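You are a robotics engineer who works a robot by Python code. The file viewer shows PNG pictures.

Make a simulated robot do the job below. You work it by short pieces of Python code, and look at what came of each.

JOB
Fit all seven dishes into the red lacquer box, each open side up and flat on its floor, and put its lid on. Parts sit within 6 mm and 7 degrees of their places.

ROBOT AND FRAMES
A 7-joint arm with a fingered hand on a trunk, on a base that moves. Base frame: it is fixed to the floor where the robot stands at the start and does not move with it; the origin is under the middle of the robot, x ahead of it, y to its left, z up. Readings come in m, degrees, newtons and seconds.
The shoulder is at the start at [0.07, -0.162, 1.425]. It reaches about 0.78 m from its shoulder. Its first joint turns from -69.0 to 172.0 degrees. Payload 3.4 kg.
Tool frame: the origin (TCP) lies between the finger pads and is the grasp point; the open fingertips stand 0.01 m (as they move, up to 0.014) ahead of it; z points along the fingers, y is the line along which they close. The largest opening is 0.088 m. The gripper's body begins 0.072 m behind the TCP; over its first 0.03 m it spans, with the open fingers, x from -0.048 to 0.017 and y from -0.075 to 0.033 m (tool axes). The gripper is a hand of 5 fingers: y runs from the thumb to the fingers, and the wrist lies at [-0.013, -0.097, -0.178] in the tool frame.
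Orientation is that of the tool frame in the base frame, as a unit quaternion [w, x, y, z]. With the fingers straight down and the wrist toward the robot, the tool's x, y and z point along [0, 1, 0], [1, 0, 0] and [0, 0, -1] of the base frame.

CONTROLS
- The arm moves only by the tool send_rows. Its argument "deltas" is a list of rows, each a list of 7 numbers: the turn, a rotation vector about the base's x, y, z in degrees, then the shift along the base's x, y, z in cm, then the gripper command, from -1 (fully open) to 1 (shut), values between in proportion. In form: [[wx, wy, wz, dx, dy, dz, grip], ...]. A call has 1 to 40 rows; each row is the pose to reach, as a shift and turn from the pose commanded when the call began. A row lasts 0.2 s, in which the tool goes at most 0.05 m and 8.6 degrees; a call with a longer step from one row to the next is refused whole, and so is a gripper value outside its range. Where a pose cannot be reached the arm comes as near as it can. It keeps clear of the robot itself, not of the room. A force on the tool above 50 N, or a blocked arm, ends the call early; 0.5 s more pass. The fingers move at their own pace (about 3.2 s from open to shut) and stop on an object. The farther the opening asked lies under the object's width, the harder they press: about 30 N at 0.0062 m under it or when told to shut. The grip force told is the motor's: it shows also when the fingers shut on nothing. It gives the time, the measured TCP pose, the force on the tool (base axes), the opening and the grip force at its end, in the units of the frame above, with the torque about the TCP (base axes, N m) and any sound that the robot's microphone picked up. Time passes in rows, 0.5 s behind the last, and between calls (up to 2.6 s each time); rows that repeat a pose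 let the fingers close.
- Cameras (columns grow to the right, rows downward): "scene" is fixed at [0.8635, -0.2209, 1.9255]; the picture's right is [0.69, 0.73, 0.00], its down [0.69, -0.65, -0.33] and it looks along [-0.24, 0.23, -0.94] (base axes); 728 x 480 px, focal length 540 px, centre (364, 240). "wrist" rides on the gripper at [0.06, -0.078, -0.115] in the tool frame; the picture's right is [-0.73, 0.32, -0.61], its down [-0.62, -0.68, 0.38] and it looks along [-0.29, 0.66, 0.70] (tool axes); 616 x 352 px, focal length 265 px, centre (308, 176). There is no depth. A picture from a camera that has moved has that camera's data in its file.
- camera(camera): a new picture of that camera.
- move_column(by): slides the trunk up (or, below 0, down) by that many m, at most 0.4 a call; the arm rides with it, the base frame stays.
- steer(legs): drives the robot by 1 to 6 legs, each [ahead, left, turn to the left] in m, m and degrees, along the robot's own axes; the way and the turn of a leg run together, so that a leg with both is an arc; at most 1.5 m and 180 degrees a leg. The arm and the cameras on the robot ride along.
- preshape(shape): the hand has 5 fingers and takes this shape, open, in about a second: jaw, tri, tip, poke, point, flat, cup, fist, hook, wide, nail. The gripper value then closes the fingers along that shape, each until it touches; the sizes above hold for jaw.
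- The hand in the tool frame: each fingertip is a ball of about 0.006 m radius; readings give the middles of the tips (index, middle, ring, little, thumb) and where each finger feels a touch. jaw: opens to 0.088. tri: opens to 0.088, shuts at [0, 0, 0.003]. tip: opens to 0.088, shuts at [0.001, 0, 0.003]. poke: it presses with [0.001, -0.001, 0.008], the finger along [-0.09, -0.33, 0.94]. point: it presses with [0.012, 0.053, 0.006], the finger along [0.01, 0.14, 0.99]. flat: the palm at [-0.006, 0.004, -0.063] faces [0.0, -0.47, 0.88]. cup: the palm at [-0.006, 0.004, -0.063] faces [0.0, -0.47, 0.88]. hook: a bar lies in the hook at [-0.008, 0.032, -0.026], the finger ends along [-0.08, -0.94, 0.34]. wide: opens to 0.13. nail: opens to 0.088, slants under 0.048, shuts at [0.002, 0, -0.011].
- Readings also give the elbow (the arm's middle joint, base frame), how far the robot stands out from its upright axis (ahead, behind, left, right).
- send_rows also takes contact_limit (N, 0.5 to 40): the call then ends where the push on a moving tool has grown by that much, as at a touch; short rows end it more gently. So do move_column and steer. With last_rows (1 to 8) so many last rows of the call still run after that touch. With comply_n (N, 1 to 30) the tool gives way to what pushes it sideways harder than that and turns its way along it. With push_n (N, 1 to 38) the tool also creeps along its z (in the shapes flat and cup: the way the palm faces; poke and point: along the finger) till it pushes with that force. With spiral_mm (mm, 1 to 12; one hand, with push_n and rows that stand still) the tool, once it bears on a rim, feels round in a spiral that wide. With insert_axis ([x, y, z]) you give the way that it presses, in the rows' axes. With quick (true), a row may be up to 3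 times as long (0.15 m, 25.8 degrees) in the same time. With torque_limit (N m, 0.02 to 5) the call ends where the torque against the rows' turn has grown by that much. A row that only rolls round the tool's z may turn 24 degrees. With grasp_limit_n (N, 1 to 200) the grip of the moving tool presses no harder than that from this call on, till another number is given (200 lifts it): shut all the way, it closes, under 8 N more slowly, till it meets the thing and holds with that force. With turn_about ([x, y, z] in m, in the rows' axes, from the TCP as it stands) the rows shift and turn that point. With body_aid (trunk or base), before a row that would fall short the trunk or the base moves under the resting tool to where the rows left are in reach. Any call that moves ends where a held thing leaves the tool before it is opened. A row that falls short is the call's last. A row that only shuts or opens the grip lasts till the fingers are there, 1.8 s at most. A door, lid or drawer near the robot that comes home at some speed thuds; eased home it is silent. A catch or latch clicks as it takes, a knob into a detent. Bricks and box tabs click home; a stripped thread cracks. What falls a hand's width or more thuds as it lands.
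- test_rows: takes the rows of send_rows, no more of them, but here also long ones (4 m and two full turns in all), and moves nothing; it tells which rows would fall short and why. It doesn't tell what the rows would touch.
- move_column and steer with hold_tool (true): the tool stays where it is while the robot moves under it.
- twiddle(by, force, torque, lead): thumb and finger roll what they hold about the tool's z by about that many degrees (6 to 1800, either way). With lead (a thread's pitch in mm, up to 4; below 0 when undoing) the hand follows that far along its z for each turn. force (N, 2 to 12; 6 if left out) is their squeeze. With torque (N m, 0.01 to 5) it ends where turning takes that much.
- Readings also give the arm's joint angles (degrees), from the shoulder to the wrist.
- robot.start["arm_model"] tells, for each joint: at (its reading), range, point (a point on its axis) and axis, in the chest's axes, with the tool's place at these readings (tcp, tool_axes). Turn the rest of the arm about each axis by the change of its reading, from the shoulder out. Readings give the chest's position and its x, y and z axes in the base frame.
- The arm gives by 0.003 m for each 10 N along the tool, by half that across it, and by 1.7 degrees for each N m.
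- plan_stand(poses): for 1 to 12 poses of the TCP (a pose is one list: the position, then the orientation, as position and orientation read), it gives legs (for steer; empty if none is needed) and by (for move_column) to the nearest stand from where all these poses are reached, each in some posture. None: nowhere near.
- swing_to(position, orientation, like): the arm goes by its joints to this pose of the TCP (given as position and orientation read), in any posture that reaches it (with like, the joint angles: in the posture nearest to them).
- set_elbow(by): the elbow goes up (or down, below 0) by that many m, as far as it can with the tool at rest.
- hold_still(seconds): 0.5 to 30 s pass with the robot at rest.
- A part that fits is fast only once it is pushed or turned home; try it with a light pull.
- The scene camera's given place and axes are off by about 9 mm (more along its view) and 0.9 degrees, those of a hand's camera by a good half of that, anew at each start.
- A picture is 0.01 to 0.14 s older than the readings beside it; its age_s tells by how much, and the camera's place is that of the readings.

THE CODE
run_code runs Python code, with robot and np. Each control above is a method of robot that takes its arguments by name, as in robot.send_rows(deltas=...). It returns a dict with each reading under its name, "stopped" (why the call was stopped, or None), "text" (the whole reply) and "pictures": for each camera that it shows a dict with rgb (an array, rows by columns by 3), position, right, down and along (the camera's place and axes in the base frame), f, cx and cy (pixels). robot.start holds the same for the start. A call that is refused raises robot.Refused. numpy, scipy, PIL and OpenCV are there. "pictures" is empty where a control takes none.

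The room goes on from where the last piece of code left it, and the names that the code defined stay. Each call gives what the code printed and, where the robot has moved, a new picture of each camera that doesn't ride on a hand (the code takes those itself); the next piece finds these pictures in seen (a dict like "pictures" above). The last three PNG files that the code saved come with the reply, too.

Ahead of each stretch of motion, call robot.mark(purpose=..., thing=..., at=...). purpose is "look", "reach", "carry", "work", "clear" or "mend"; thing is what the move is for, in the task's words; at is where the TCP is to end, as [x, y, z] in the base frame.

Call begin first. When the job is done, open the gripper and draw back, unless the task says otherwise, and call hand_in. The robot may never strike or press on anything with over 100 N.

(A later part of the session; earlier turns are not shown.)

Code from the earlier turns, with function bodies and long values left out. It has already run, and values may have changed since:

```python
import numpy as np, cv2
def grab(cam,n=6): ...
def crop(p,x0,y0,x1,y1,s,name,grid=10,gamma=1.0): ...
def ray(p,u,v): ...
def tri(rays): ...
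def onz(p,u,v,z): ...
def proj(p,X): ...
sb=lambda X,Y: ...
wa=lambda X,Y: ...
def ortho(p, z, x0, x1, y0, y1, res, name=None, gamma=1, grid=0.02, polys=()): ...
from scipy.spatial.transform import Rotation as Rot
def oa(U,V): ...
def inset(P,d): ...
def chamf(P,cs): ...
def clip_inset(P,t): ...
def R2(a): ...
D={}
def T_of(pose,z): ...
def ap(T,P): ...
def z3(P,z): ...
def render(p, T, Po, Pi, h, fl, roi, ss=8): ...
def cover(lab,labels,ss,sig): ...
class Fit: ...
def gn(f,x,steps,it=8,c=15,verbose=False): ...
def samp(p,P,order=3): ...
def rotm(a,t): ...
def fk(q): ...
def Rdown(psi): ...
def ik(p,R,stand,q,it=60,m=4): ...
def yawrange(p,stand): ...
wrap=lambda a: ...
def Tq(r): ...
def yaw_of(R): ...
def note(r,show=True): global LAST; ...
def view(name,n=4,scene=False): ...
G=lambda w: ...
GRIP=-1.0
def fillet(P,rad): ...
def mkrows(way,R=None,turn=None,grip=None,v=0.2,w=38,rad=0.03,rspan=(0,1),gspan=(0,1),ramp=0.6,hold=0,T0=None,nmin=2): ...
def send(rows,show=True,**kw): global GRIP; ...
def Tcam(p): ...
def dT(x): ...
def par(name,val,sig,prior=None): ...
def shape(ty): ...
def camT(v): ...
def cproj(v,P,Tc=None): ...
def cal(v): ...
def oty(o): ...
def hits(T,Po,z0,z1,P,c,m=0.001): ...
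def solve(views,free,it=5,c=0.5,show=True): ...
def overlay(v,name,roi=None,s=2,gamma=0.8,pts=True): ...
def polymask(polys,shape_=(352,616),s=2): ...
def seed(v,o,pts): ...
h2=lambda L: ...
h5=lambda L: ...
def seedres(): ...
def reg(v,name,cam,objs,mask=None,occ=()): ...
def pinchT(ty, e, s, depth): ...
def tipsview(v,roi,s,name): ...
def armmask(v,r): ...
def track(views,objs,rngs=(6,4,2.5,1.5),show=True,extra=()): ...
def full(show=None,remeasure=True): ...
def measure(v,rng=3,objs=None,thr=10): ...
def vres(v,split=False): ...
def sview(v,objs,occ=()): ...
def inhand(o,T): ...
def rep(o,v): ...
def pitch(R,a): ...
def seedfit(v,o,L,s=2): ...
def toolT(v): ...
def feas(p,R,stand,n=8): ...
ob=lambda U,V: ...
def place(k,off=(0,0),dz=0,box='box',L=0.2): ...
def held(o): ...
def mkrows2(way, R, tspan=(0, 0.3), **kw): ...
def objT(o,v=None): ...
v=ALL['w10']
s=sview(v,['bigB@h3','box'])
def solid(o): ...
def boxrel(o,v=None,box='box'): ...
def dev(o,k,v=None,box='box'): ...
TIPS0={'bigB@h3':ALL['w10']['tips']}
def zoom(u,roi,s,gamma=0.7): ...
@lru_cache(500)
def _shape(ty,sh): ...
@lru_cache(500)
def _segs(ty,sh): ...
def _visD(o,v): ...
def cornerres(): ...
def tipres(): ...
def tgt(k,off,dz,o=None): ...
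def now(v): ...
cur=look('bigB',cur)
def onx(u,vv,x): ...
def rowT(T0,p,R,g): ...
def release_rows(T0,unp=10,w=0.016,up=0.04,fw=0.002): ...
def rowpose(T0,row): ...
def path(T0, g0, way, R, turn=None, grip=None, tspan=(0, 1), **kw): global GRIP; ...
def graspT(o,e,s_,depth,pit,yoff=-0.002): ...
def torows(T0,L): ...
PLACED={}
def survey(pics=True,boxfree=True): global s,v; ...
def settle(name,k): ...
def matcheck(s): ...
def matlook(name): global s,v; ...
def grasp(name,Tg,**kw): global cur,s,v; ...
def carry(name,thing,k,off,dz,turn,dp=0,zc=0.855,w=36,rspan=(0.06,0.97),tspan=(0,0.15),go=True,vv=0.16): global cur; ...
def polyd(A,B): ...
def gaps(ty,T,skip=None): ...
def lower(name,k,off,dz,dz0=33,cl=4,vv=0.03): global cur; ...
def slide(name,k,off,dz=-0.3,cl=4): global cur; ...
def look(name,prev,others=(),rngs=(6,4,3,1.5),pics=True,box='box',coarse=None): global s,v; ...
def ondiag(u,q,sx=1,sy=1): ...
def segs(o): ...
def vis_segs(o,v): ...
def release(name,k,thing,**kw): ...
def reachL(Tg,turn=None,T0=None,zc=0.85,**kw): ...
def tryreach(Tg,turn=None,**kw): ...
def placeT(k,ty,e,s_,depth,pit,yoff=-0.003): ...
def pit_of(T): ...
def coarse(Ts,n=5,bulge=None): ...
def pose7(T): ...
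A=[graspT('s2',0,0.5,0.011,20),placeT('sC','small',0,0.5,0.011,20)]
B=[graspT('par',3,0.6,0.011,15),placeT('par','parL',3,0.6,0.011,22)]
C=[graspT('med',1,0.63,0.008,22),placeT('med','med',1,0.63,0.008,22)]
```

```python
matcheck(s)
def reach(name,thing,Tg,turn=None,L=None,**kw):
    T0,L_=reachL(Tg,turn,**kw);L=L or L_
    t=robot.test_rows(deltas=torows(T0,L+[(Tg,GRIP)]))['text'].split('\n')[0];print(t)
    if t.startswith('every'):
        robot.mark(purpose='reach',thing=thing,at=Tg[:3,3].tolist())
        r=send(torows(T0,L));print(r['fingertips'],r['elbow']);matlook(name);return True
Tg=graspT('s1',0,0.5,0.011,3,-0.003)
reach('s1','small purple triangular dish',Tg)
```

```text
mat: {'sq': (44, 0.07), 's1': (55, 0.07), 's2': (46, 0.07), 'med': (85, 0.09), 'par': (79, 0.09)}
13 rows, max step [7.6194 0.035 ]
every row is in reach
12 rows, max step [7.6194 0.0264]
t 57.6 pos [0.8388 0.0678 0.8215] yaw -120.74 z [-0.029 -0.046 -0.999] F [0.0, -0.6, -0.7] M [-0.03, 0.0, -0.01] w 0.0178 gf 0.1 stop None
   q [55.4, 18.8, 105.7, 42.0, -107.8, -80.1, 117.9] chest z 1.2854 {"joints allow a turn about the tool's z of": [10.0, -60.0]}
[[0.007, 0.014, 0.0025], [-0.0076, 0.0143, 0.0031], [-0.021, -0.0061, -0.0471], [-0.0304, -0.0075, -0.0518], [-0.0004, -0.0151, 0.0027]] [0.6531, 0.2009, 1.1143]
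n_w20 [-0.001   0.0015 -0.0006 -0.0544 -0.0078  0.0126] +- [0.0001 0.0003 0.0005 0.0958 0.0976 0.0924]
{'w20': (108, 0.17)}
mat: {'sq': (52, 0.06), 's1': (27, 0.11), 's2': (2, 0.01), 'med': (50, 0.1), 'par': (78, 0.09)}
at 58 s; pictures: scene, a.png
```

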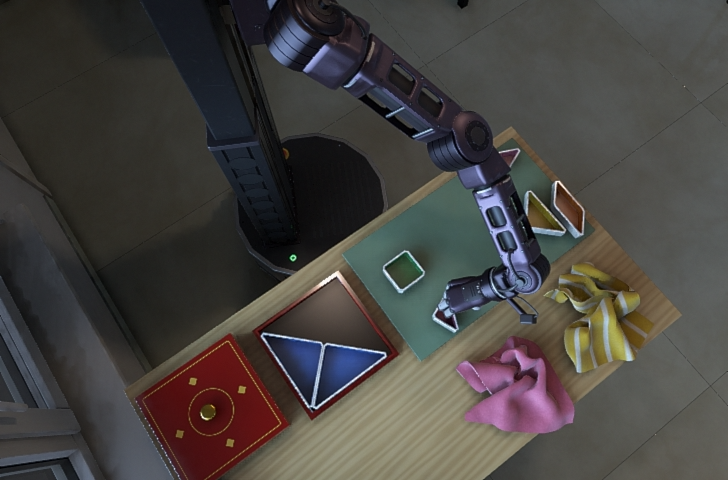

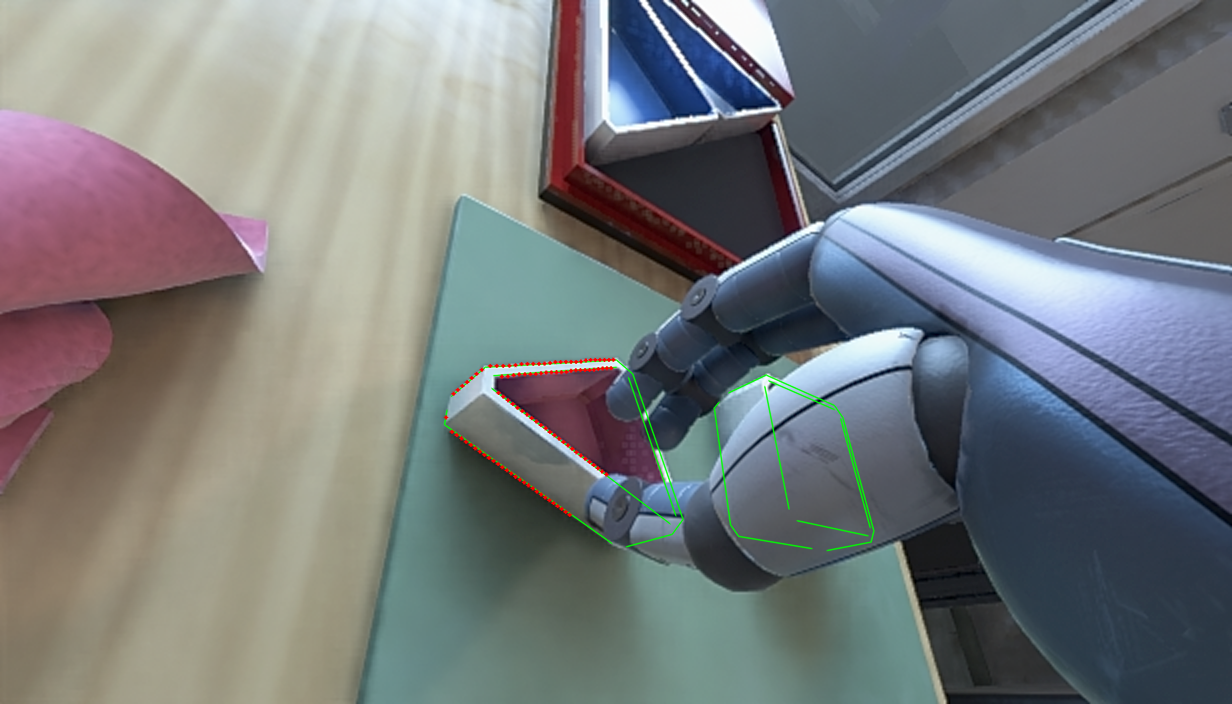

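```python
v['objs']+=['box']+list(PLACED);track([v],['s1'],(3,1.5),show=False)
full(show=['cw','shape','s1','n_'+v['name'],'box','boxd'],remeasure=False)
Tg=graspT('s1',0,0.5,0.011,2,-0.003)
T0=now(v);t=robot.test_rows(deltas=torows(T0,path(T0,GRIP,[Tg[:3,3]+[0,0,0.018],Tg[:3,3]],Tg[:3,:3],v=0.05,rad=0.008,ramp=0.4)))['text'];print(t)
if t.startswith('every'):grasp('s1',Tg)
```

```text
cw [-0.0067  0.0017  0.0113 -0.0707 -0.0571 -0.0711] +- [0.0003 0.0003 0.0003 0.0439 0.0414 0.0373]
shape [0.2001 0.0011 0.01   0.0056 0.002  0.0027 0.0298 0.002  0.0074] +- [0.0004 0.0001 0.0001 0.0001 0.001  0.     0.0001 0.0001 0.0004]
s1 [  0.8291   0.0519 149.4882] +- [0.0002 0.0002 0.1993]
box [ 0.6967 -0.1732 -7.2033] +- [0.0002 0.0002 0.0549]
boxd [0.1005 0.1051 0.7861 0.767  0.1109] +- [0.0001 0.0002 0.0005 0.0005 0.0001]
n_w20 [-0.0007  0.0011  0.0001  0.0791  0.0331 -0.0843] +- [0.0003 0.0004 0.0004 0.057  0.0704 0.0466]
{'S0': (853, 0.1), 'w1': (300, 0.11), 'w4': (535, 0.1), 'w3': (533, 0.11), 'w2': (136, 0.08), 'w5': (58, 0.09), 'w6': (307, 0.12), 'Sw6': (66, 0.08), 'w7': (228, 0.16), 'w10': (182, 0.08), 'Sw10': (358, 0.15), 'w11': (170, 0.11), 'Sw11': (349, 0.15), 'w8': (251, 0.13), 'w9': (285, 0.14), 'w12': (152, 0.2), 'Sw12': (304, 0.13), 'w13': (211, 0.11), 'Sw13': (297, 0.11), 'w14': (334, 0.11), 'Sw14': (731, 0.11), 'w15': (329, 0.11), 'Sw15': (353, 0.1), 'w16': (249, 0.17), 'Sw16': (437, 0.14), 'w17': (195, 0.18), 'Sw17': (448, 0.12), 'w18': (169, 0.25), 'Sw18': (401, 0.11), 'w19': (208, 0.09), 'Sw19': (389, 0.11), 'w20': (409, 0.18), 'Sw20': (655, 0.1)}
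6 rows, max step [0.1866 0.0089]
every row is in reach
fingertips at the last pose, as now bent (base frame): [[0.838, 0.052, 0.785], [0.826, 0.059, 0.785], [0.825, 0.085, 0.834], [0.817, 0.091, 0.839], [0.847, 0.081, 0.785]]
9 rows, max step [0.1866 0.0089]
t 61.0 pos [0.8385 0.0686 0.7882] yaw -120.74 z [-0.018 -0.026 -0.999] F [0.7, -0.6, 0.0] M [-0.06, 0.02, 0.03] w 0.0 gf 30.0 stop None
   q [51.7, 25.6, 115.1, 25.5, -115.1, -77.8, 128.2] chest z 1.2859 {'mean force': [-0.06, -0.25, 0.13], 'touch': [[0.0073, 0.0017, 0.0029], [-0.007, 0.0005, 0.0026], None, None, [-0.0004, -0.003, 0.0019]], "joints allow a turn about the tool's z of": [0.0, -60.0]}
[[0.0064, 0.0046, 0.0032], [-0.0072, 0.004, 0.0026], [-0.021, -0.0051, -0.0515], [-0.0305, -0.006, -0.0573], [0.0009, -0.0053, 0.0016]]
s1@h21 [ 0.0011 -0.0026 -0.0017 -1.7666  0.1642 -3.4367] +- [0.0001 0.0003 0.0004 0.3356 0.642  0.4988]
n_w21 [-0.0003 -0.0005 -0.     -0.0013 -0.0007  0.0477] +- [0.0005 0.0004 0.0006 0.1    0.1    0.0922]
{'w21': (99, 0.07), 'Sw21': (252, 0.09)}
s1@h21 pos [0.8294 0.0553 0.7972] yaw 146.00 tilt(dir of up) deg [-1.08 -1.4 ] bottom z [0.7678 0.7679 0.7666]
tips in dish [[-0.0067 -0.0102 -0.0141]
 [ 0.0069 -0.0101 -0.0135]
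 [-0.0006 -0.0199 -0.0131]]
at 61 s; pictures: scene, a.png
```

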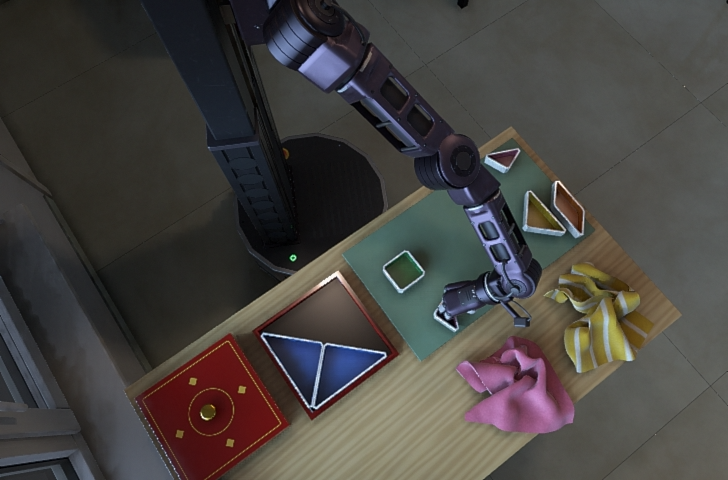

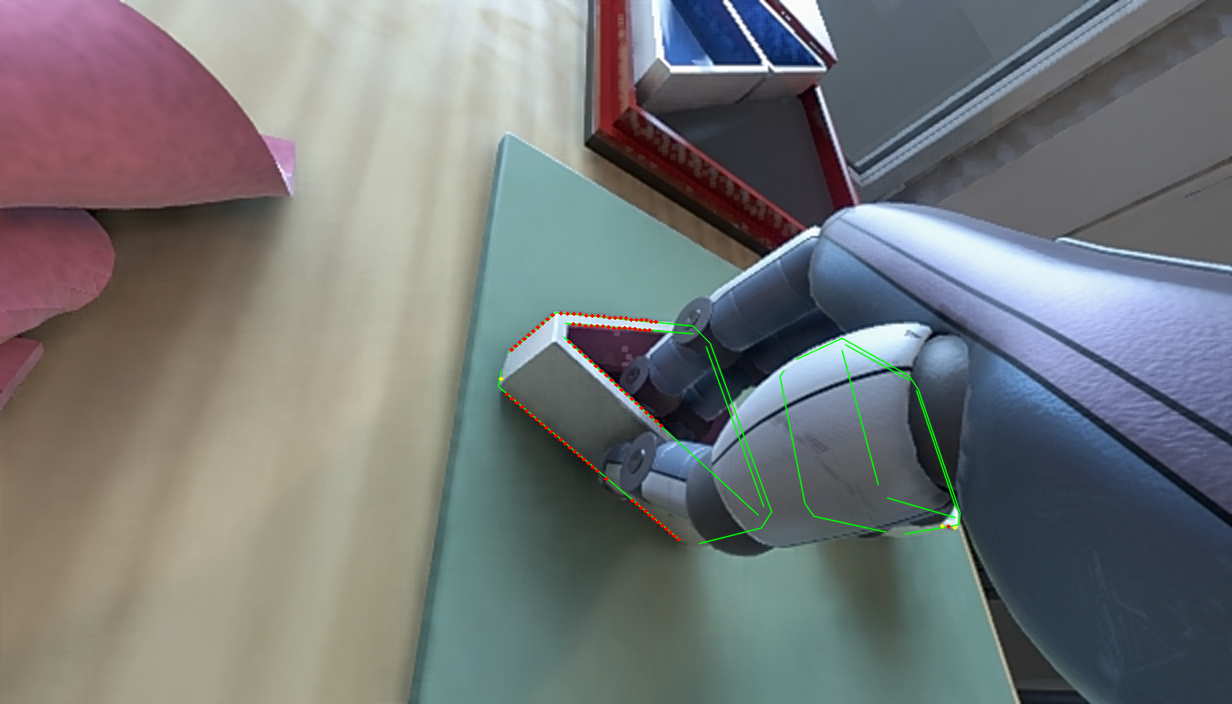

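```python
v['objs']+=['box']+list(PLACED);track([v,s],[cur],(3,1.5),show=False);rep(cur,v)
def nod(a):
    # expected nod of the held dish about the fingertips
    global cur
    c=TIPS0[cur][[0,1,4]].mean(0);T=dT([*c,0,0,0])@dT([0,0,0,a,0,0])@dT([*-c,0,0,0])@held(cur)
    o=cur+'p';inhand(o,T);TIPS0[o]=TIPS0[cur];cur=o
nod(9)
carry('s1','small purple triangular dish','sC',(-4,4),40,114,tspan=(0.25,0.7));
```

```text
s1@h21 pos [0.8293 0.0548 0.7984] yaw 146.17 tilt(dir of up) deg [-1.28 -1.41] bottom z [0.7691 0.7689 0.7677]
22 rows, max step [7.2221 0.0404]
every row is in reach
fingertips at the last pose, as now bent (base frame): [[0.656, -0.16, 0.786], [0.654, -0.174, 0.786], [0.631, -0.186, 0.838], [0.629, -0.196, 0.843], [0.645, -0.165, 0.785]]
21 rows, max step [7.2221 0.0203]
t 66.5 pos [ 0.6476 -0.161   0.8275] yaw -3.76 z [ 0.217 -0.026 -0.976] F [0.1, 0.4, -0.1] M [0.03, 0.03, -0.01] w 0.0 gf 30.2 stop None
   q [5.4, -2.1, 127.2, 102.5, 43.0, -78.7, -70.5] chest z 1.284 {'touch': [[0.0076, 0.0014, 0.0029], [-0.0072, 0.0006, 0.0018], None, None, [-0.0008, -0.002, 0.002]], "joints allow a turn about the tool's z of": [200.0, -200.0]}
[[0.0064, 0.0046, 0.0032], [-0.0072, 0.004, 0.0026], [-0.0211, -0.004, -0.0546], [-0.0309, -0.0049, -0.0586], [0.0004, -0.0053, 0.0022]] [0.4327, 0.0909, 0.9732]
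{'w22': (99, 0.08), 'Sw22': (10, 0.11)} tool corr [ 0.0006 -0.0021 -0.0004  0.0205  0.0291  0.0323]
s1@h22 dev mm [-3.2  5.4 41.7] yaw 1.04 bottom over floor mm [41.8 40.  43.9]
at 66 s; pictures: scene, a.png, b.png
```

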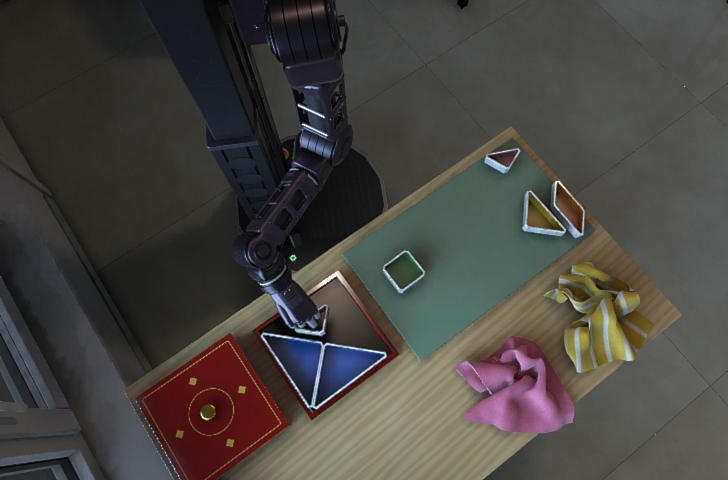

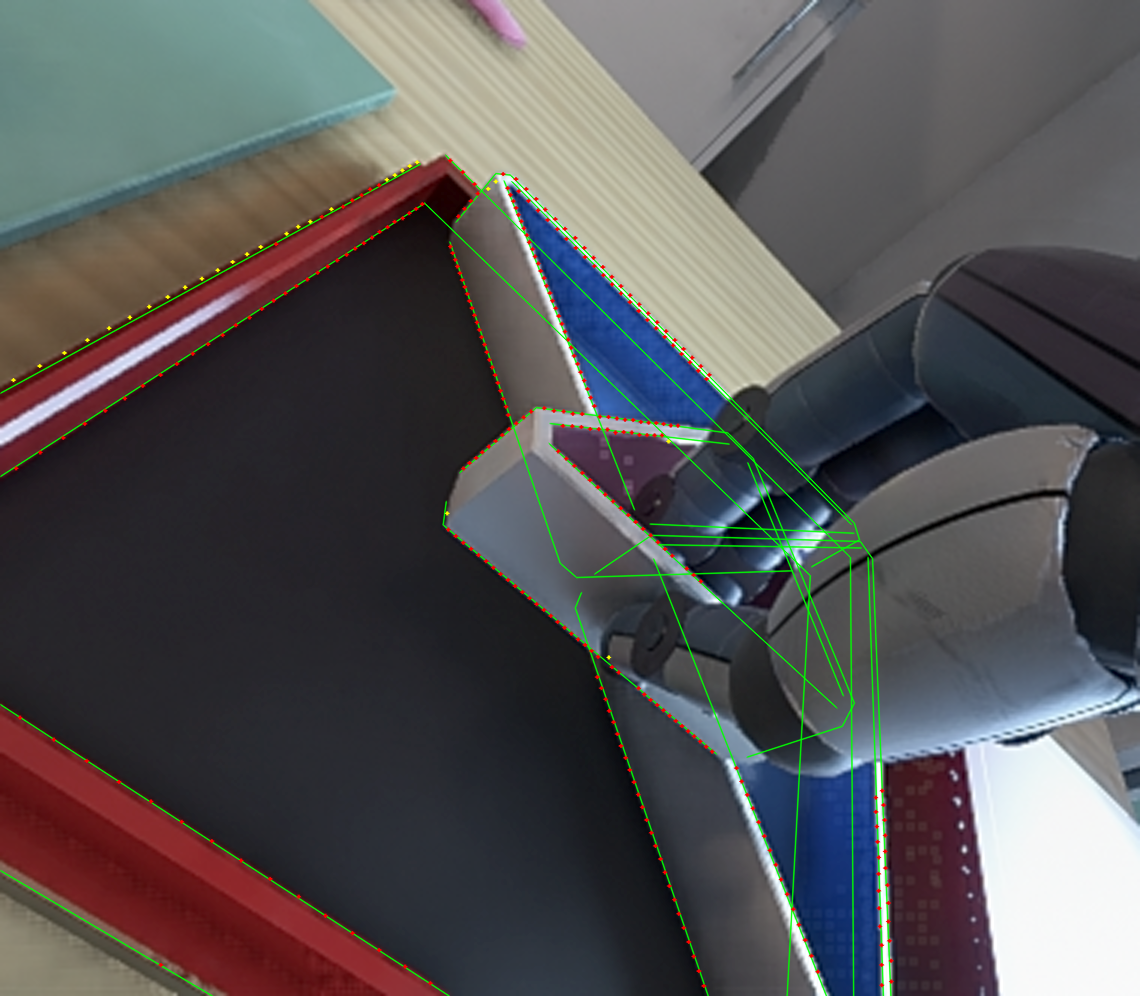

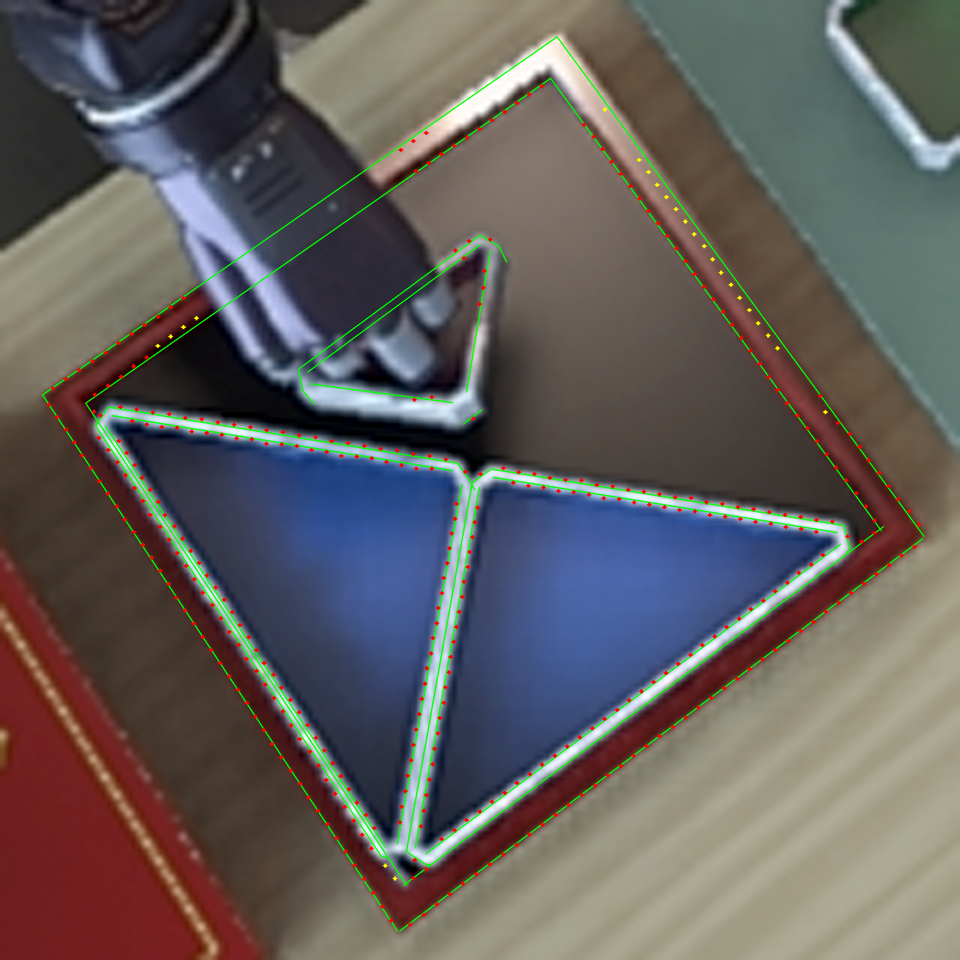

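```python
def putdown(name,k,off0,off,dz=-0.3,cl=4,dz0=33):
    global cur
    ty=D[name]['ty'];gaps(ty,place(k,np.array(off0)/1000));gaps(ty,place(k,np.array(off)/1000))
    T0=now(v);W=[tgt(k,off0,dz0),tgt(k,off0,7),tgt(k,off,2),tgt(k,off,dz)]
    rows=mkrows([T[:3,3] for T in W],W[-1][:3,:3],v=0.024,rspan=(0,0.2),rad=0.004,T0=T0,ramp=0.4)
    t=robot.test_rows(deltas=rows)['text'].split('\n')[0];print(t)
    if not t.startswith('every'):return
    r=send(rows,contact_limit=cl);print(r['fingertips'])
    cur=look(name,cur,PLACED);dev(cur,k,v);gaps(ty,objT(cur,v))
putdown('s1','sC',(-1,1),(2.5,-2.5))
```

```text
gaps mm {'bigB@b': 6.0}
gaps mm {'bigB@b': 1.1, 'bigA@b': 9.8}
every row is in reach
t 69.1 pos [ 0.6514 -0.1692  0.7878] yaw -4.73 z [ 0.139 -0.027 -0.99 ] F [0.1, 0.6, -1.4] M [0.02, -0.01, 0.01] w 0.0 gf 30.0 stop None
   q [2.1, -1.4, 122.4, 93.3, 40.2, -71.0, -69.8] chest z 1.284 {'touch': [[0.007, 0.0021, 0.0027], [-0.0067, 0.0007, 0.002], None, None, [0.0003, -0.0025, 0.0025]], "joints allow a turn about the tool's z of": [190.0, -360.0]}
[[0.0064, 0.0046, 0.0032], [-0.0072, 0.004, 0.0026], [-0.0211, -0.004, -0.0546], [-0.0309, -0.0049, -0.0586], [0.0004, -0.0053, 0.0022]]
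{'w23': (102, 0.09), 'Sw23': (6, 0.12)} tool corr [ 0.0005 -0.0002 -0.0001  0.0444 -0.0045 -0.0438]
s1@h23 dev mm [ 1.8 -3.3  0.4] yaw -0.19 bottom over floor mm [0.4 0.3 0.4]
gaps mm {'bigB@b': 1.0, 'bigA@b': 10.5}
at 69 s; pictures: scene, a.png, b.png
```

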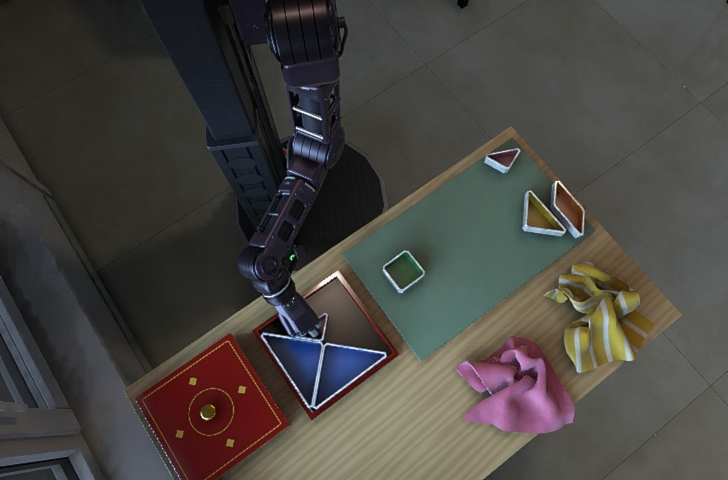

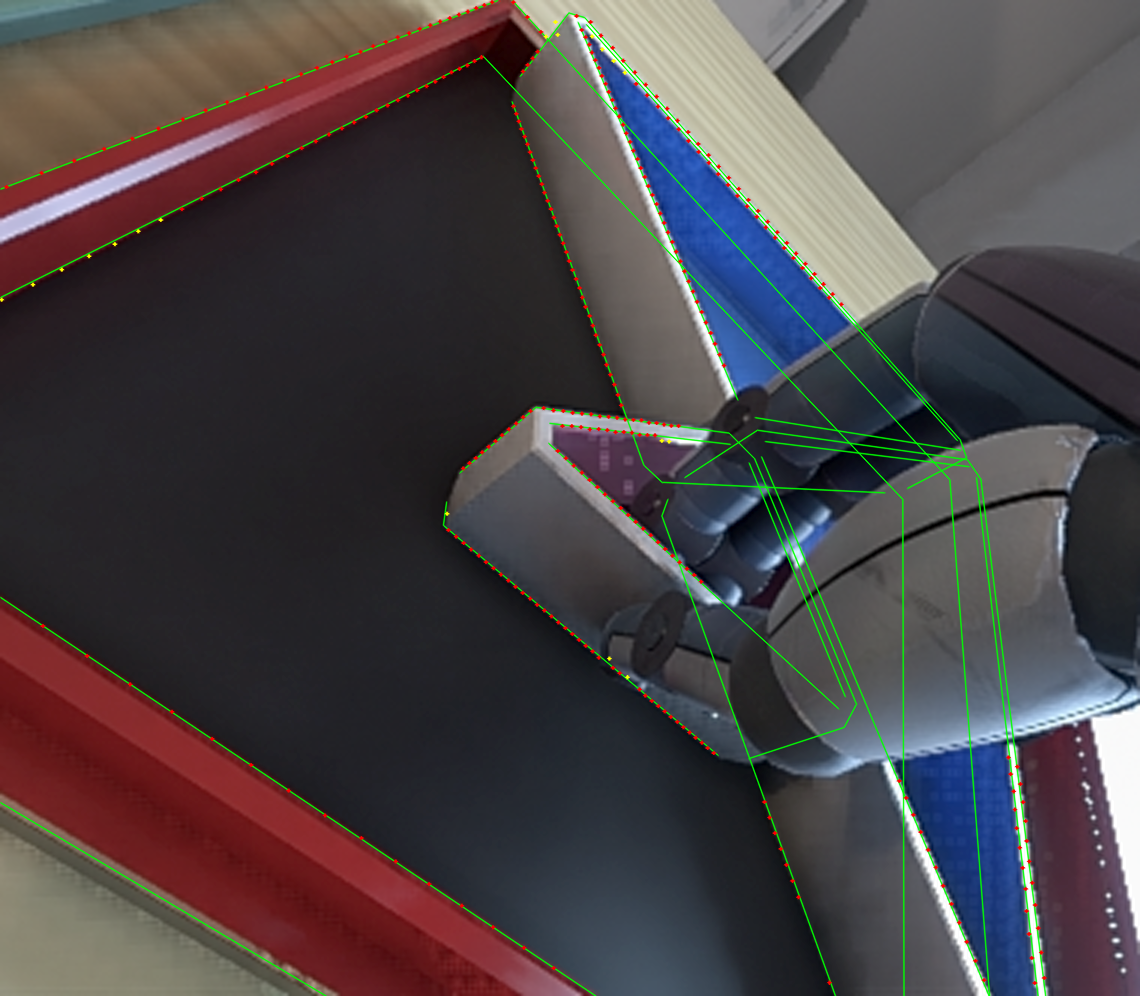

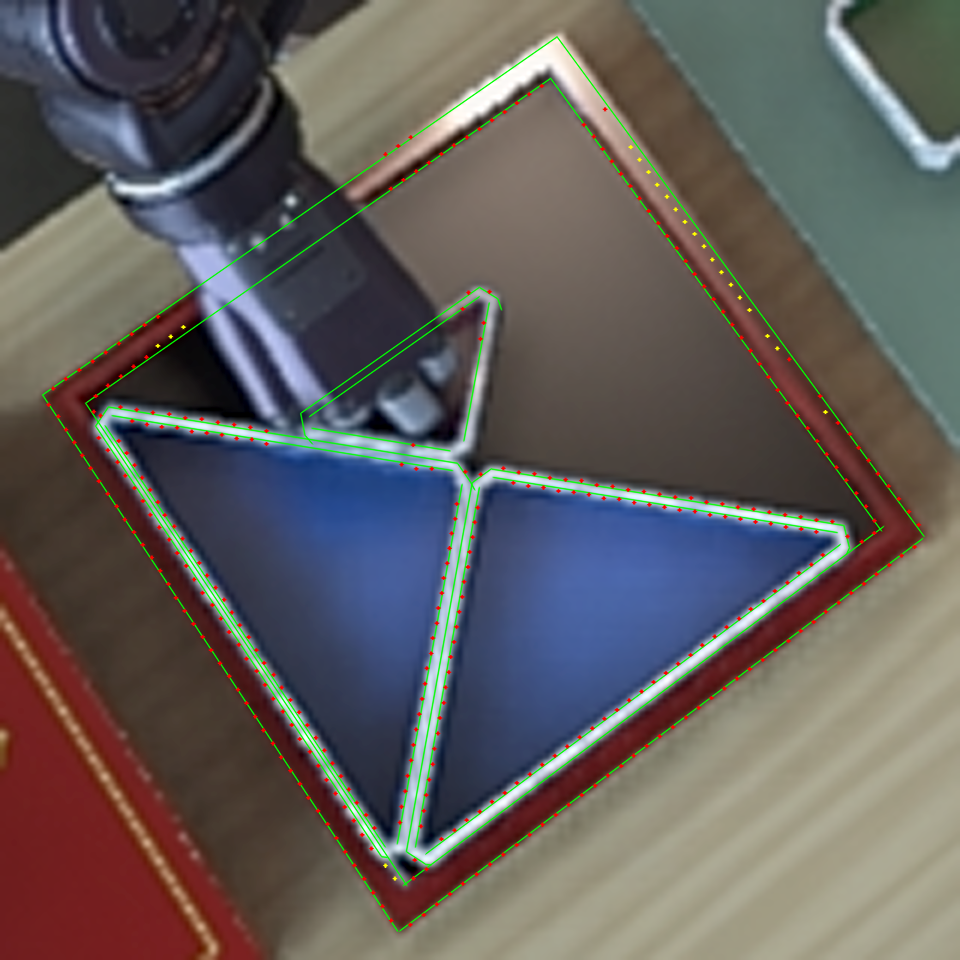

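```python
def release_rows(T0,unp=10,w=0.016,up=0.04,fw=0.002,soft=False):
    y=T0[:3,1]*[1,1,0];y/=np.linalg.norm(y);p=T0[:3,3];rows=[]
    for dz,f in([(0.0,0.0),(0.001,0.6),(0.005,1),(0.014,1),(0.026,1),(up,1)] if soft else [(0.0005,0.15),(0.0025,0.5),(0.006,0.85),(0.014,1),(0.026,1),(up,1)]):
        rows.append(rowT(T0,p+y*fw*f+[0,0,dz],pitch(T0[:3,:3],-unp*f),G(w)))
    return rows
release('s1','sC','small purple triangular dish',unp=0,w=0.014,fw=-0.001,soft=True);print(LAST['fingertips']);matcheck(s)
def arcL(Tg,bulge,turn=None,zc=0.85,T0=None,dz=0.035,**kw):
    T0=now(v) if T0 is None else T0;p0=T0[:3,3];p=Tg[:3,3];m=(p0+p)/2+[bulge*1.6,0,0];m[2]=zc
    d0=(m-p0)*[1,1,0];d0/=np.linalg.norm(d0);d1=(p-m)*[1,1,0];d1/=np.linalg.norm(d1)
    kw={**dict(w=38,v=0.18,ramp=0.5),**kw};lead=kw.pop('lead',0.025)
    return path(T0,GRIP,[[*(p0+lead*d0)[:2],zc],m,[*(p-0.025*d1)[:2],zc],p+[0,0,dz]],Tg[:3,:3],turn=turn,rad=[0.03,0.3,0.03],**kw)
def ok(L): 
    t=robot.test_rows(deltas=torows(now(v),L))['text'].split('\n')[0];print(t);return t.startswith('every')
Tg=graspT('s2',1,0.62,0.011,10,-0.002)
for b in(0,0.05,0.1,0.15): ok(arcL(Tg,b,111)+[(Tg,GRIP)])
for b in(0.08,0.15):coarse([Tg,placeT('sW','small',1,0.62,0.011,10)],bulge=[b,0.05],n=8)
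```

```text
t 71.4 pos [ 0.6498 -0.1698  0.8281] yaw -4.73 z [ 0.139 -0.027 -0.99 ] F [-0.2, 0.4, -0.5] M [0.01, 0.0, 0.0] w 0.0167 gf 0.0 stop None
   q [1.6, -2.1, 121.6, 102.6, 39.1, -77.4, -63.1] chest z 1.284 {"joints allow a turn about the tool's z of": [200.0, -200.0]}
box moved [ 0.107  -0.175   0.0609] tool corr [ 0.0011  0.0001 -0.0005  0.0372  0.0981 -0.0029] {'w24': (389, 0.13), 'Sw24': (404, 0.1)}
bigB@b dev mm [ 1.9 -1.   0. ] yaw -0.08 bottom over floor mm [0. 0. 0.]
bigA@b dev mm [ 1.2 -2.3  0. ] yaw -0.01 bottom over floor mm [0. 0. 0.]
s1@b dev mm [ 0.8 -3.2  0. ] yaw 0.05 bottom over floor mm [0. 0. 0.]
[[0.0067, 0.0133, 0.0027], [-0.0068, 0.0132, 0.0029], [-0.0203, -0.0053, -0.0467], [-0.0301, -0.0073, -0.052], [0.0, -0.0135, 0.0017]]
mat: {'sq': (52, 0.05), 's2': (46, 0.06), 'med': (85, 0.09), 'par': (80, 0.09)}
20 rows, max step [6.6154 0.035 ]
would fall short: row 5, 6, 7, 8, 9, 10, 11, 12, 13, 14, 15, 16, 17, 18, 19, 20 (row 5: the arm would meet the robot's body; short by 0.014 m and 3.0 degrees; another posture of the arm reaches the last pose; with body_aid the robot looks for a place from which the rows are in reach)
20 rows, max step [6.5914 0.0356]
every row is in reach
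22 rows, max step [5.9085 0.035 ]
every row is in reach
23 rows, max step [5.5743 0.0357]
every row is in reach
20 rows, max step [13.5574  0.077 ]
[(104, 10), (38, 10)] every row is in reach
20 rows, max step [13.5574  0.0919]
[(104, 10), (38, 10)] every row is in reach
at 71 s; pictures: scene, a.png, b.png
```

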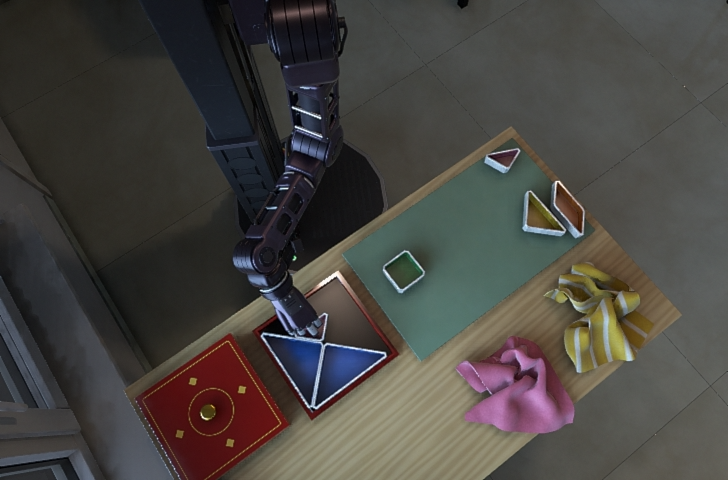

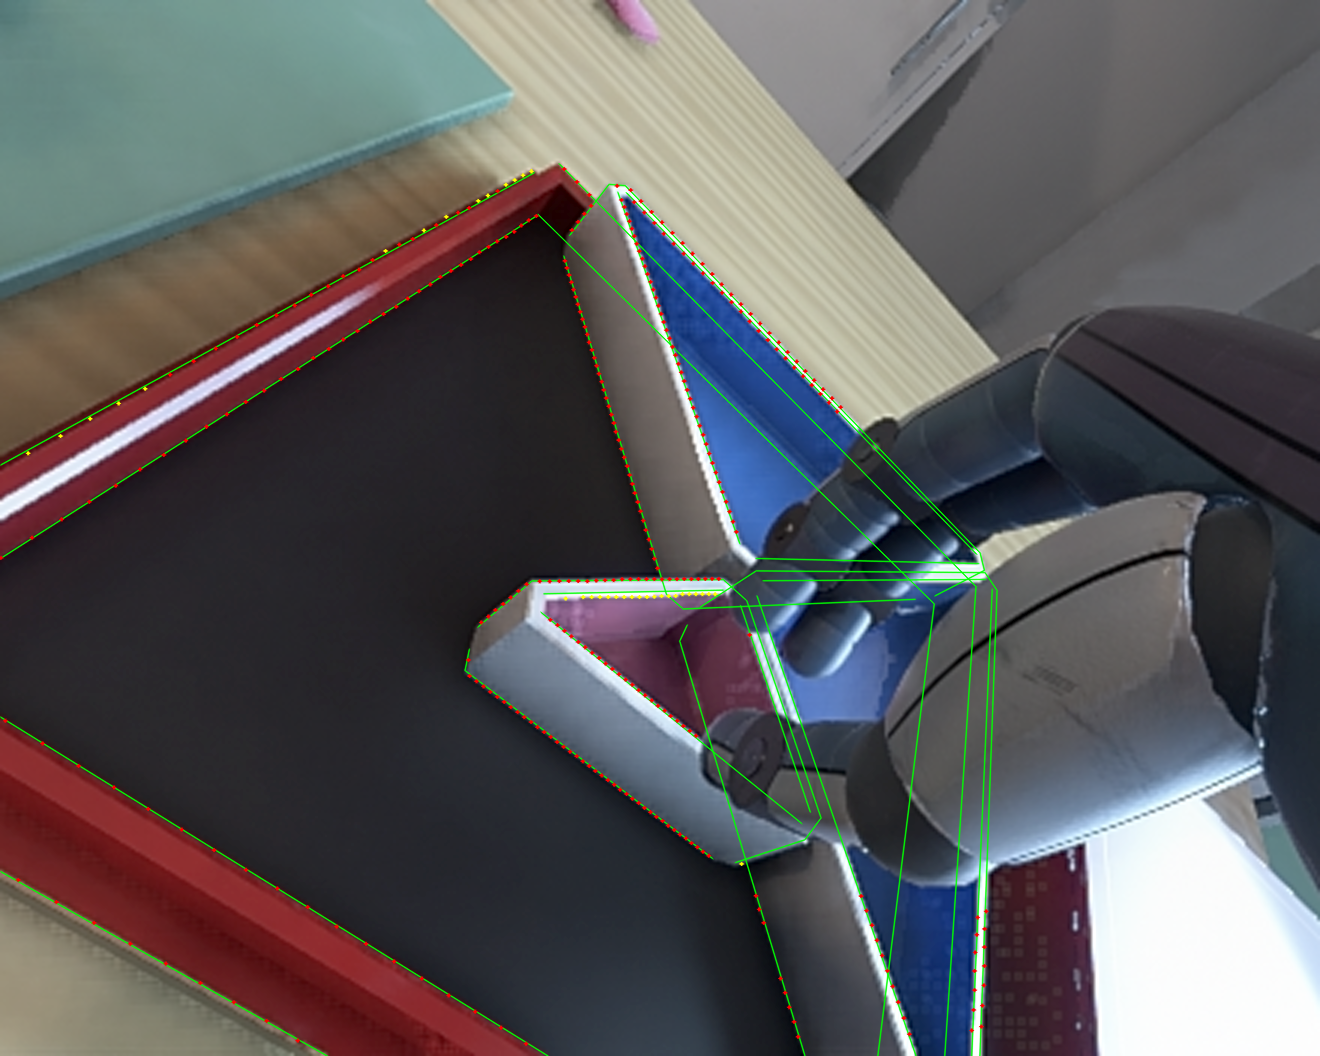

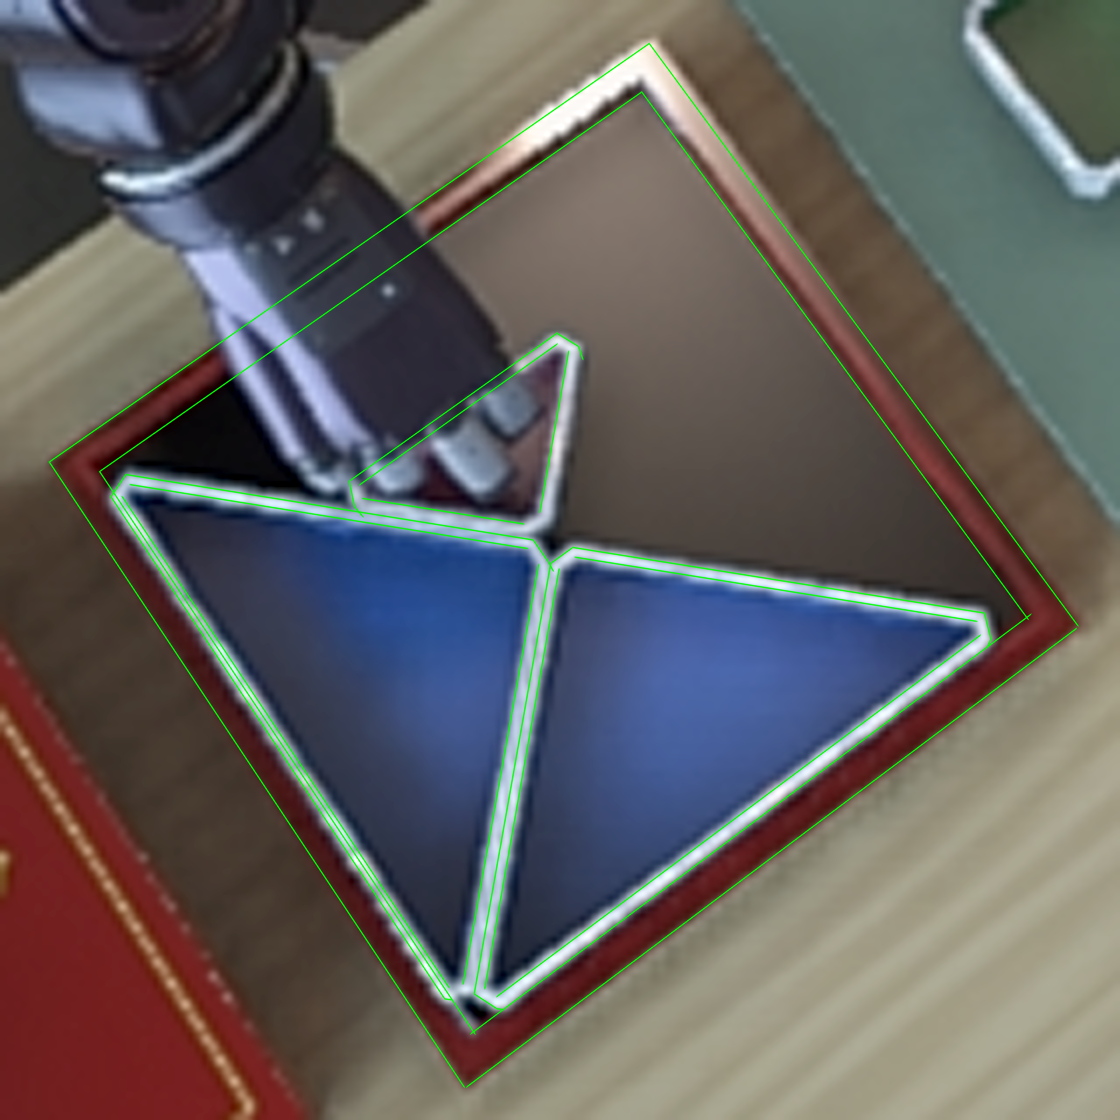

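```python
Tg=graspT('s2',1,0.66,0.011,11,-0.002)
reach('s2','second small purple triangular dish',Tg,L=arcL(Tg,0.065,111))
```

```text
21 rows, max step [6.2476 0.035 ]
every row is in reach
20 rows, max step [6.2476 0.0344]
t 76.4 pos [0.6751 0.386  0.8207] yaw 103.75 z [-0.043  0.187 -0.981] F [-0.7, 0.2, 0.2] M [0.0, -0.01, 0.02] w 0.0167 gf 0.0 stop None
   q [5.9, 18.3, 5.8, 83.5, 59.5, -66.3, -64.8] chest z 1.2855 {"joints allow a turn about the tool's z of": [60.0, -150.0]}
[[0.0067, 0.0133, 0.0027], [-0.0068, 0.0132, 0.0029], [-0.0203, -0.0053, -0.0467], [-0.0301, -0.0073, -0.052], [0.0, -0.0135, 0.0017]] [0.5321, 0.0732, 0.998]
n_w25 [-0.0012 -0.0006  0.0007 -0.0281  0.0602  0.0441] +- [0.0001 0.0001 0.0002 0.0883 0.0743 0.0621]
{'w25': (193, 0.14)}
mat: {'sq': (52, 0.05), 's2': (0, 0.0), 'med': (85, 0.09), 'par': (79, 0.08)}
at 76 s; pictures: scene, a.png
```

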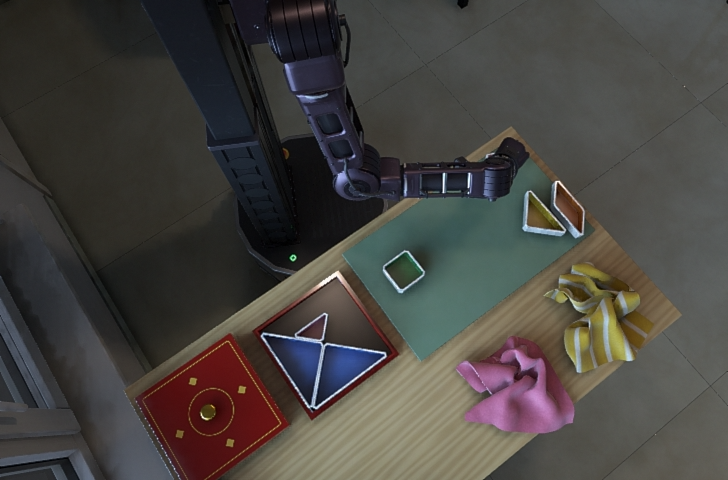

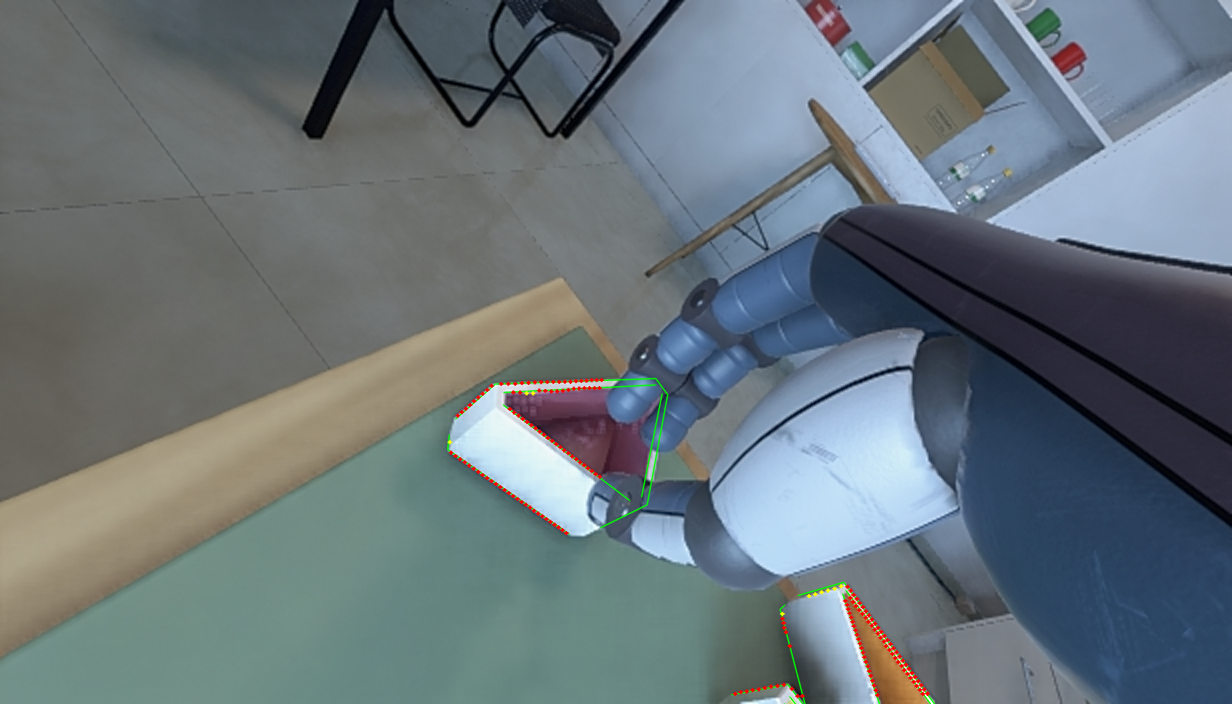

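```python
track([s],list(PLACED),(3,1.5),show=False)
for o,k in PLACED.items():dev(o,k)
grasp('s2',Tg)
```

```text
bigB@b dev mm [ 2. -1.  0.] yaw -0.13 bottom over floor mm [0. 0. 0.]
bigA@b dev mm [ 1.1 -2.4  0. ] yaw -0.05 bottom over floor mm [0. 0. 0.]
s1@b dev mm [ 1.2 -3.3  0. ] yaw 0.24 bottom over floor mm [0. 0. 0.]
9 rows, max step [0.0615 0.0087]
t 79.4 pos [0.6758 0.3879 0.7888] yaw 103.75 z [-0.043  0.187 -0.981] F [0.4, -0.2, -0.2] M [-0.01, 0.0, 0.02] w 0.0002 gf 30.0 stop None
   q [7.4, 17.1, 5.1, 75.1, 61.1, -62.4, -71.4] chest z 1.2855 {'mean force': [-0.07, 0.14, 0.13], 'touch': [[0.0062, 0.0027, 0.0018], [-0.0071, 0.0008, 0.0016], None, None, [0.0007, -0.0029, 0.001]], "joints allow a turn about the tool's z of": [60.0, -130.0]}
[[0.0069, 0.0052, 0.0032], [-0.0063, 0.004, 0.0029], [-0.0207, -0.0061, -0.052], [-0.0295, -0.0066, -0.0565], [0.001, -0.0056, 0.0015]]
s2@h26 [-0.0005  0.0023  0.0006  1.9627 -0.379  -9.0219] +- [0.0005 0.0003 0.0005 0.5085 0.4209 0.5078]
n_w26 [ 0.0002 -0.0001  0.0004 -0.0228  0.0379  0.0236] +- [0.0005 0.0003 0.0003 0.095  0.0857 0.0905]
{'w26': (198, 0.15), 'Sw26': (220, 0.08)}
s2@h26 pos [0.6706 0.4083 0.7992] yaw -130.24 tilt(dir of up) deg [-1.32  1.44] bottom z [0.769  0.7691 0.7704]
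tips in dish [[ 0.0161  0.0061 -0.0131]
 [ 0.0061  0.0149 -0.0132]
 [ 0.0177  0.0184 -0.0139]]
at 79 s; pictures: scene, a.png
```

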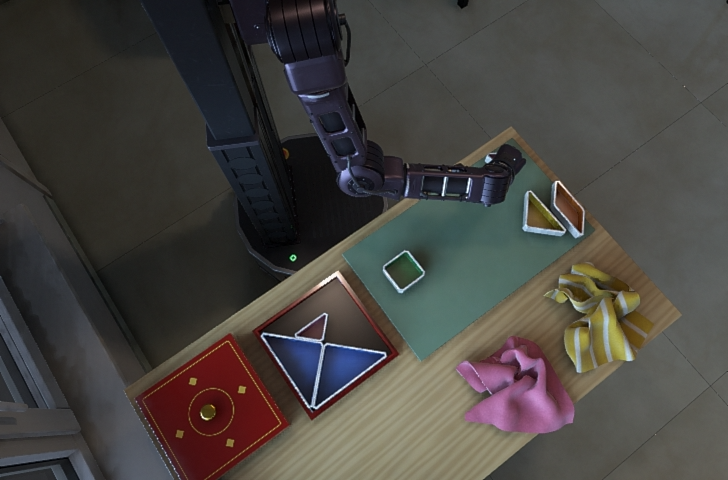

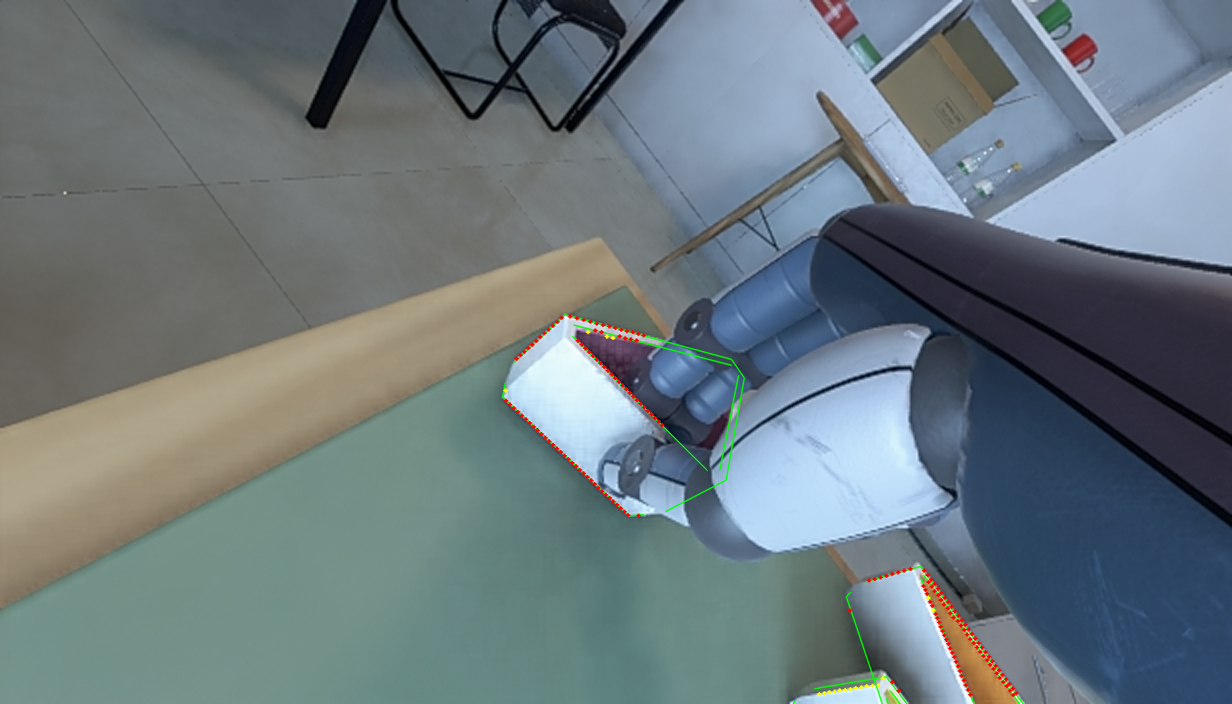

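```python
carry('s2','second small purple triangular dish','sW',(-5,-3),40,-57,vv=0.18);
```

```text
20 rows, max step [3.9308 0.0404]
every row is in reach
fingertips at the last pose, as now bent (base frame): [[0.742, -0.101, 0.786], [0.751, -0.112, 0.785], [0.747, -0.138, 0.837], [0.753, -0.145, 0.84], [0.739, -0.113, 0.786]]
19 rows, max step [3.9308 0.0356]
t 84.2 pos [ 0.7372 -0.1126  0.8281] yaw 46.66 z [ 0.137  0.172 -0.975] F [-0.1, -0.7, -0.7] M [-0.01, 0.01, -0.02] w 0.0002 gf 30.2 stop None
   q [-41.4, 20.1, 64.6, 73.6, 98.3, -60.0, -82.3] chest z 1.2827 {'touch': [[0.0078, 0.0026, 0.0018], [-0.0073, 0.0012, 0.0022], None, None, [-0.0005, -0.0024, 0.0019]], "joints allow a turn about the tool's z of": [230.0, -110.0]}
[[0.0074, 0.0055, 0.003], [-0.0071, 0.0039, 0.0031], [-0.021, -0.0026, -0.0548], [-0.0315, -0.0036, -0.0599], [0.001, -0.0056, 0.0015]] [0.4227, -0.136, 1.0665]
{'w27': (92, 0.07), 'Sw27': (17, 0.14)} tool corr [-0.0007 -0.0002 -0.0008 -0.0304 -0.0196 -0.0613]
s2@h27 dev mm [-5.6 -2.7 39.5] yaw 4.52 bottom over floor mm [37.4 41.1 40.2]
at 84 s; pictures: scene, a.png, b.png
```

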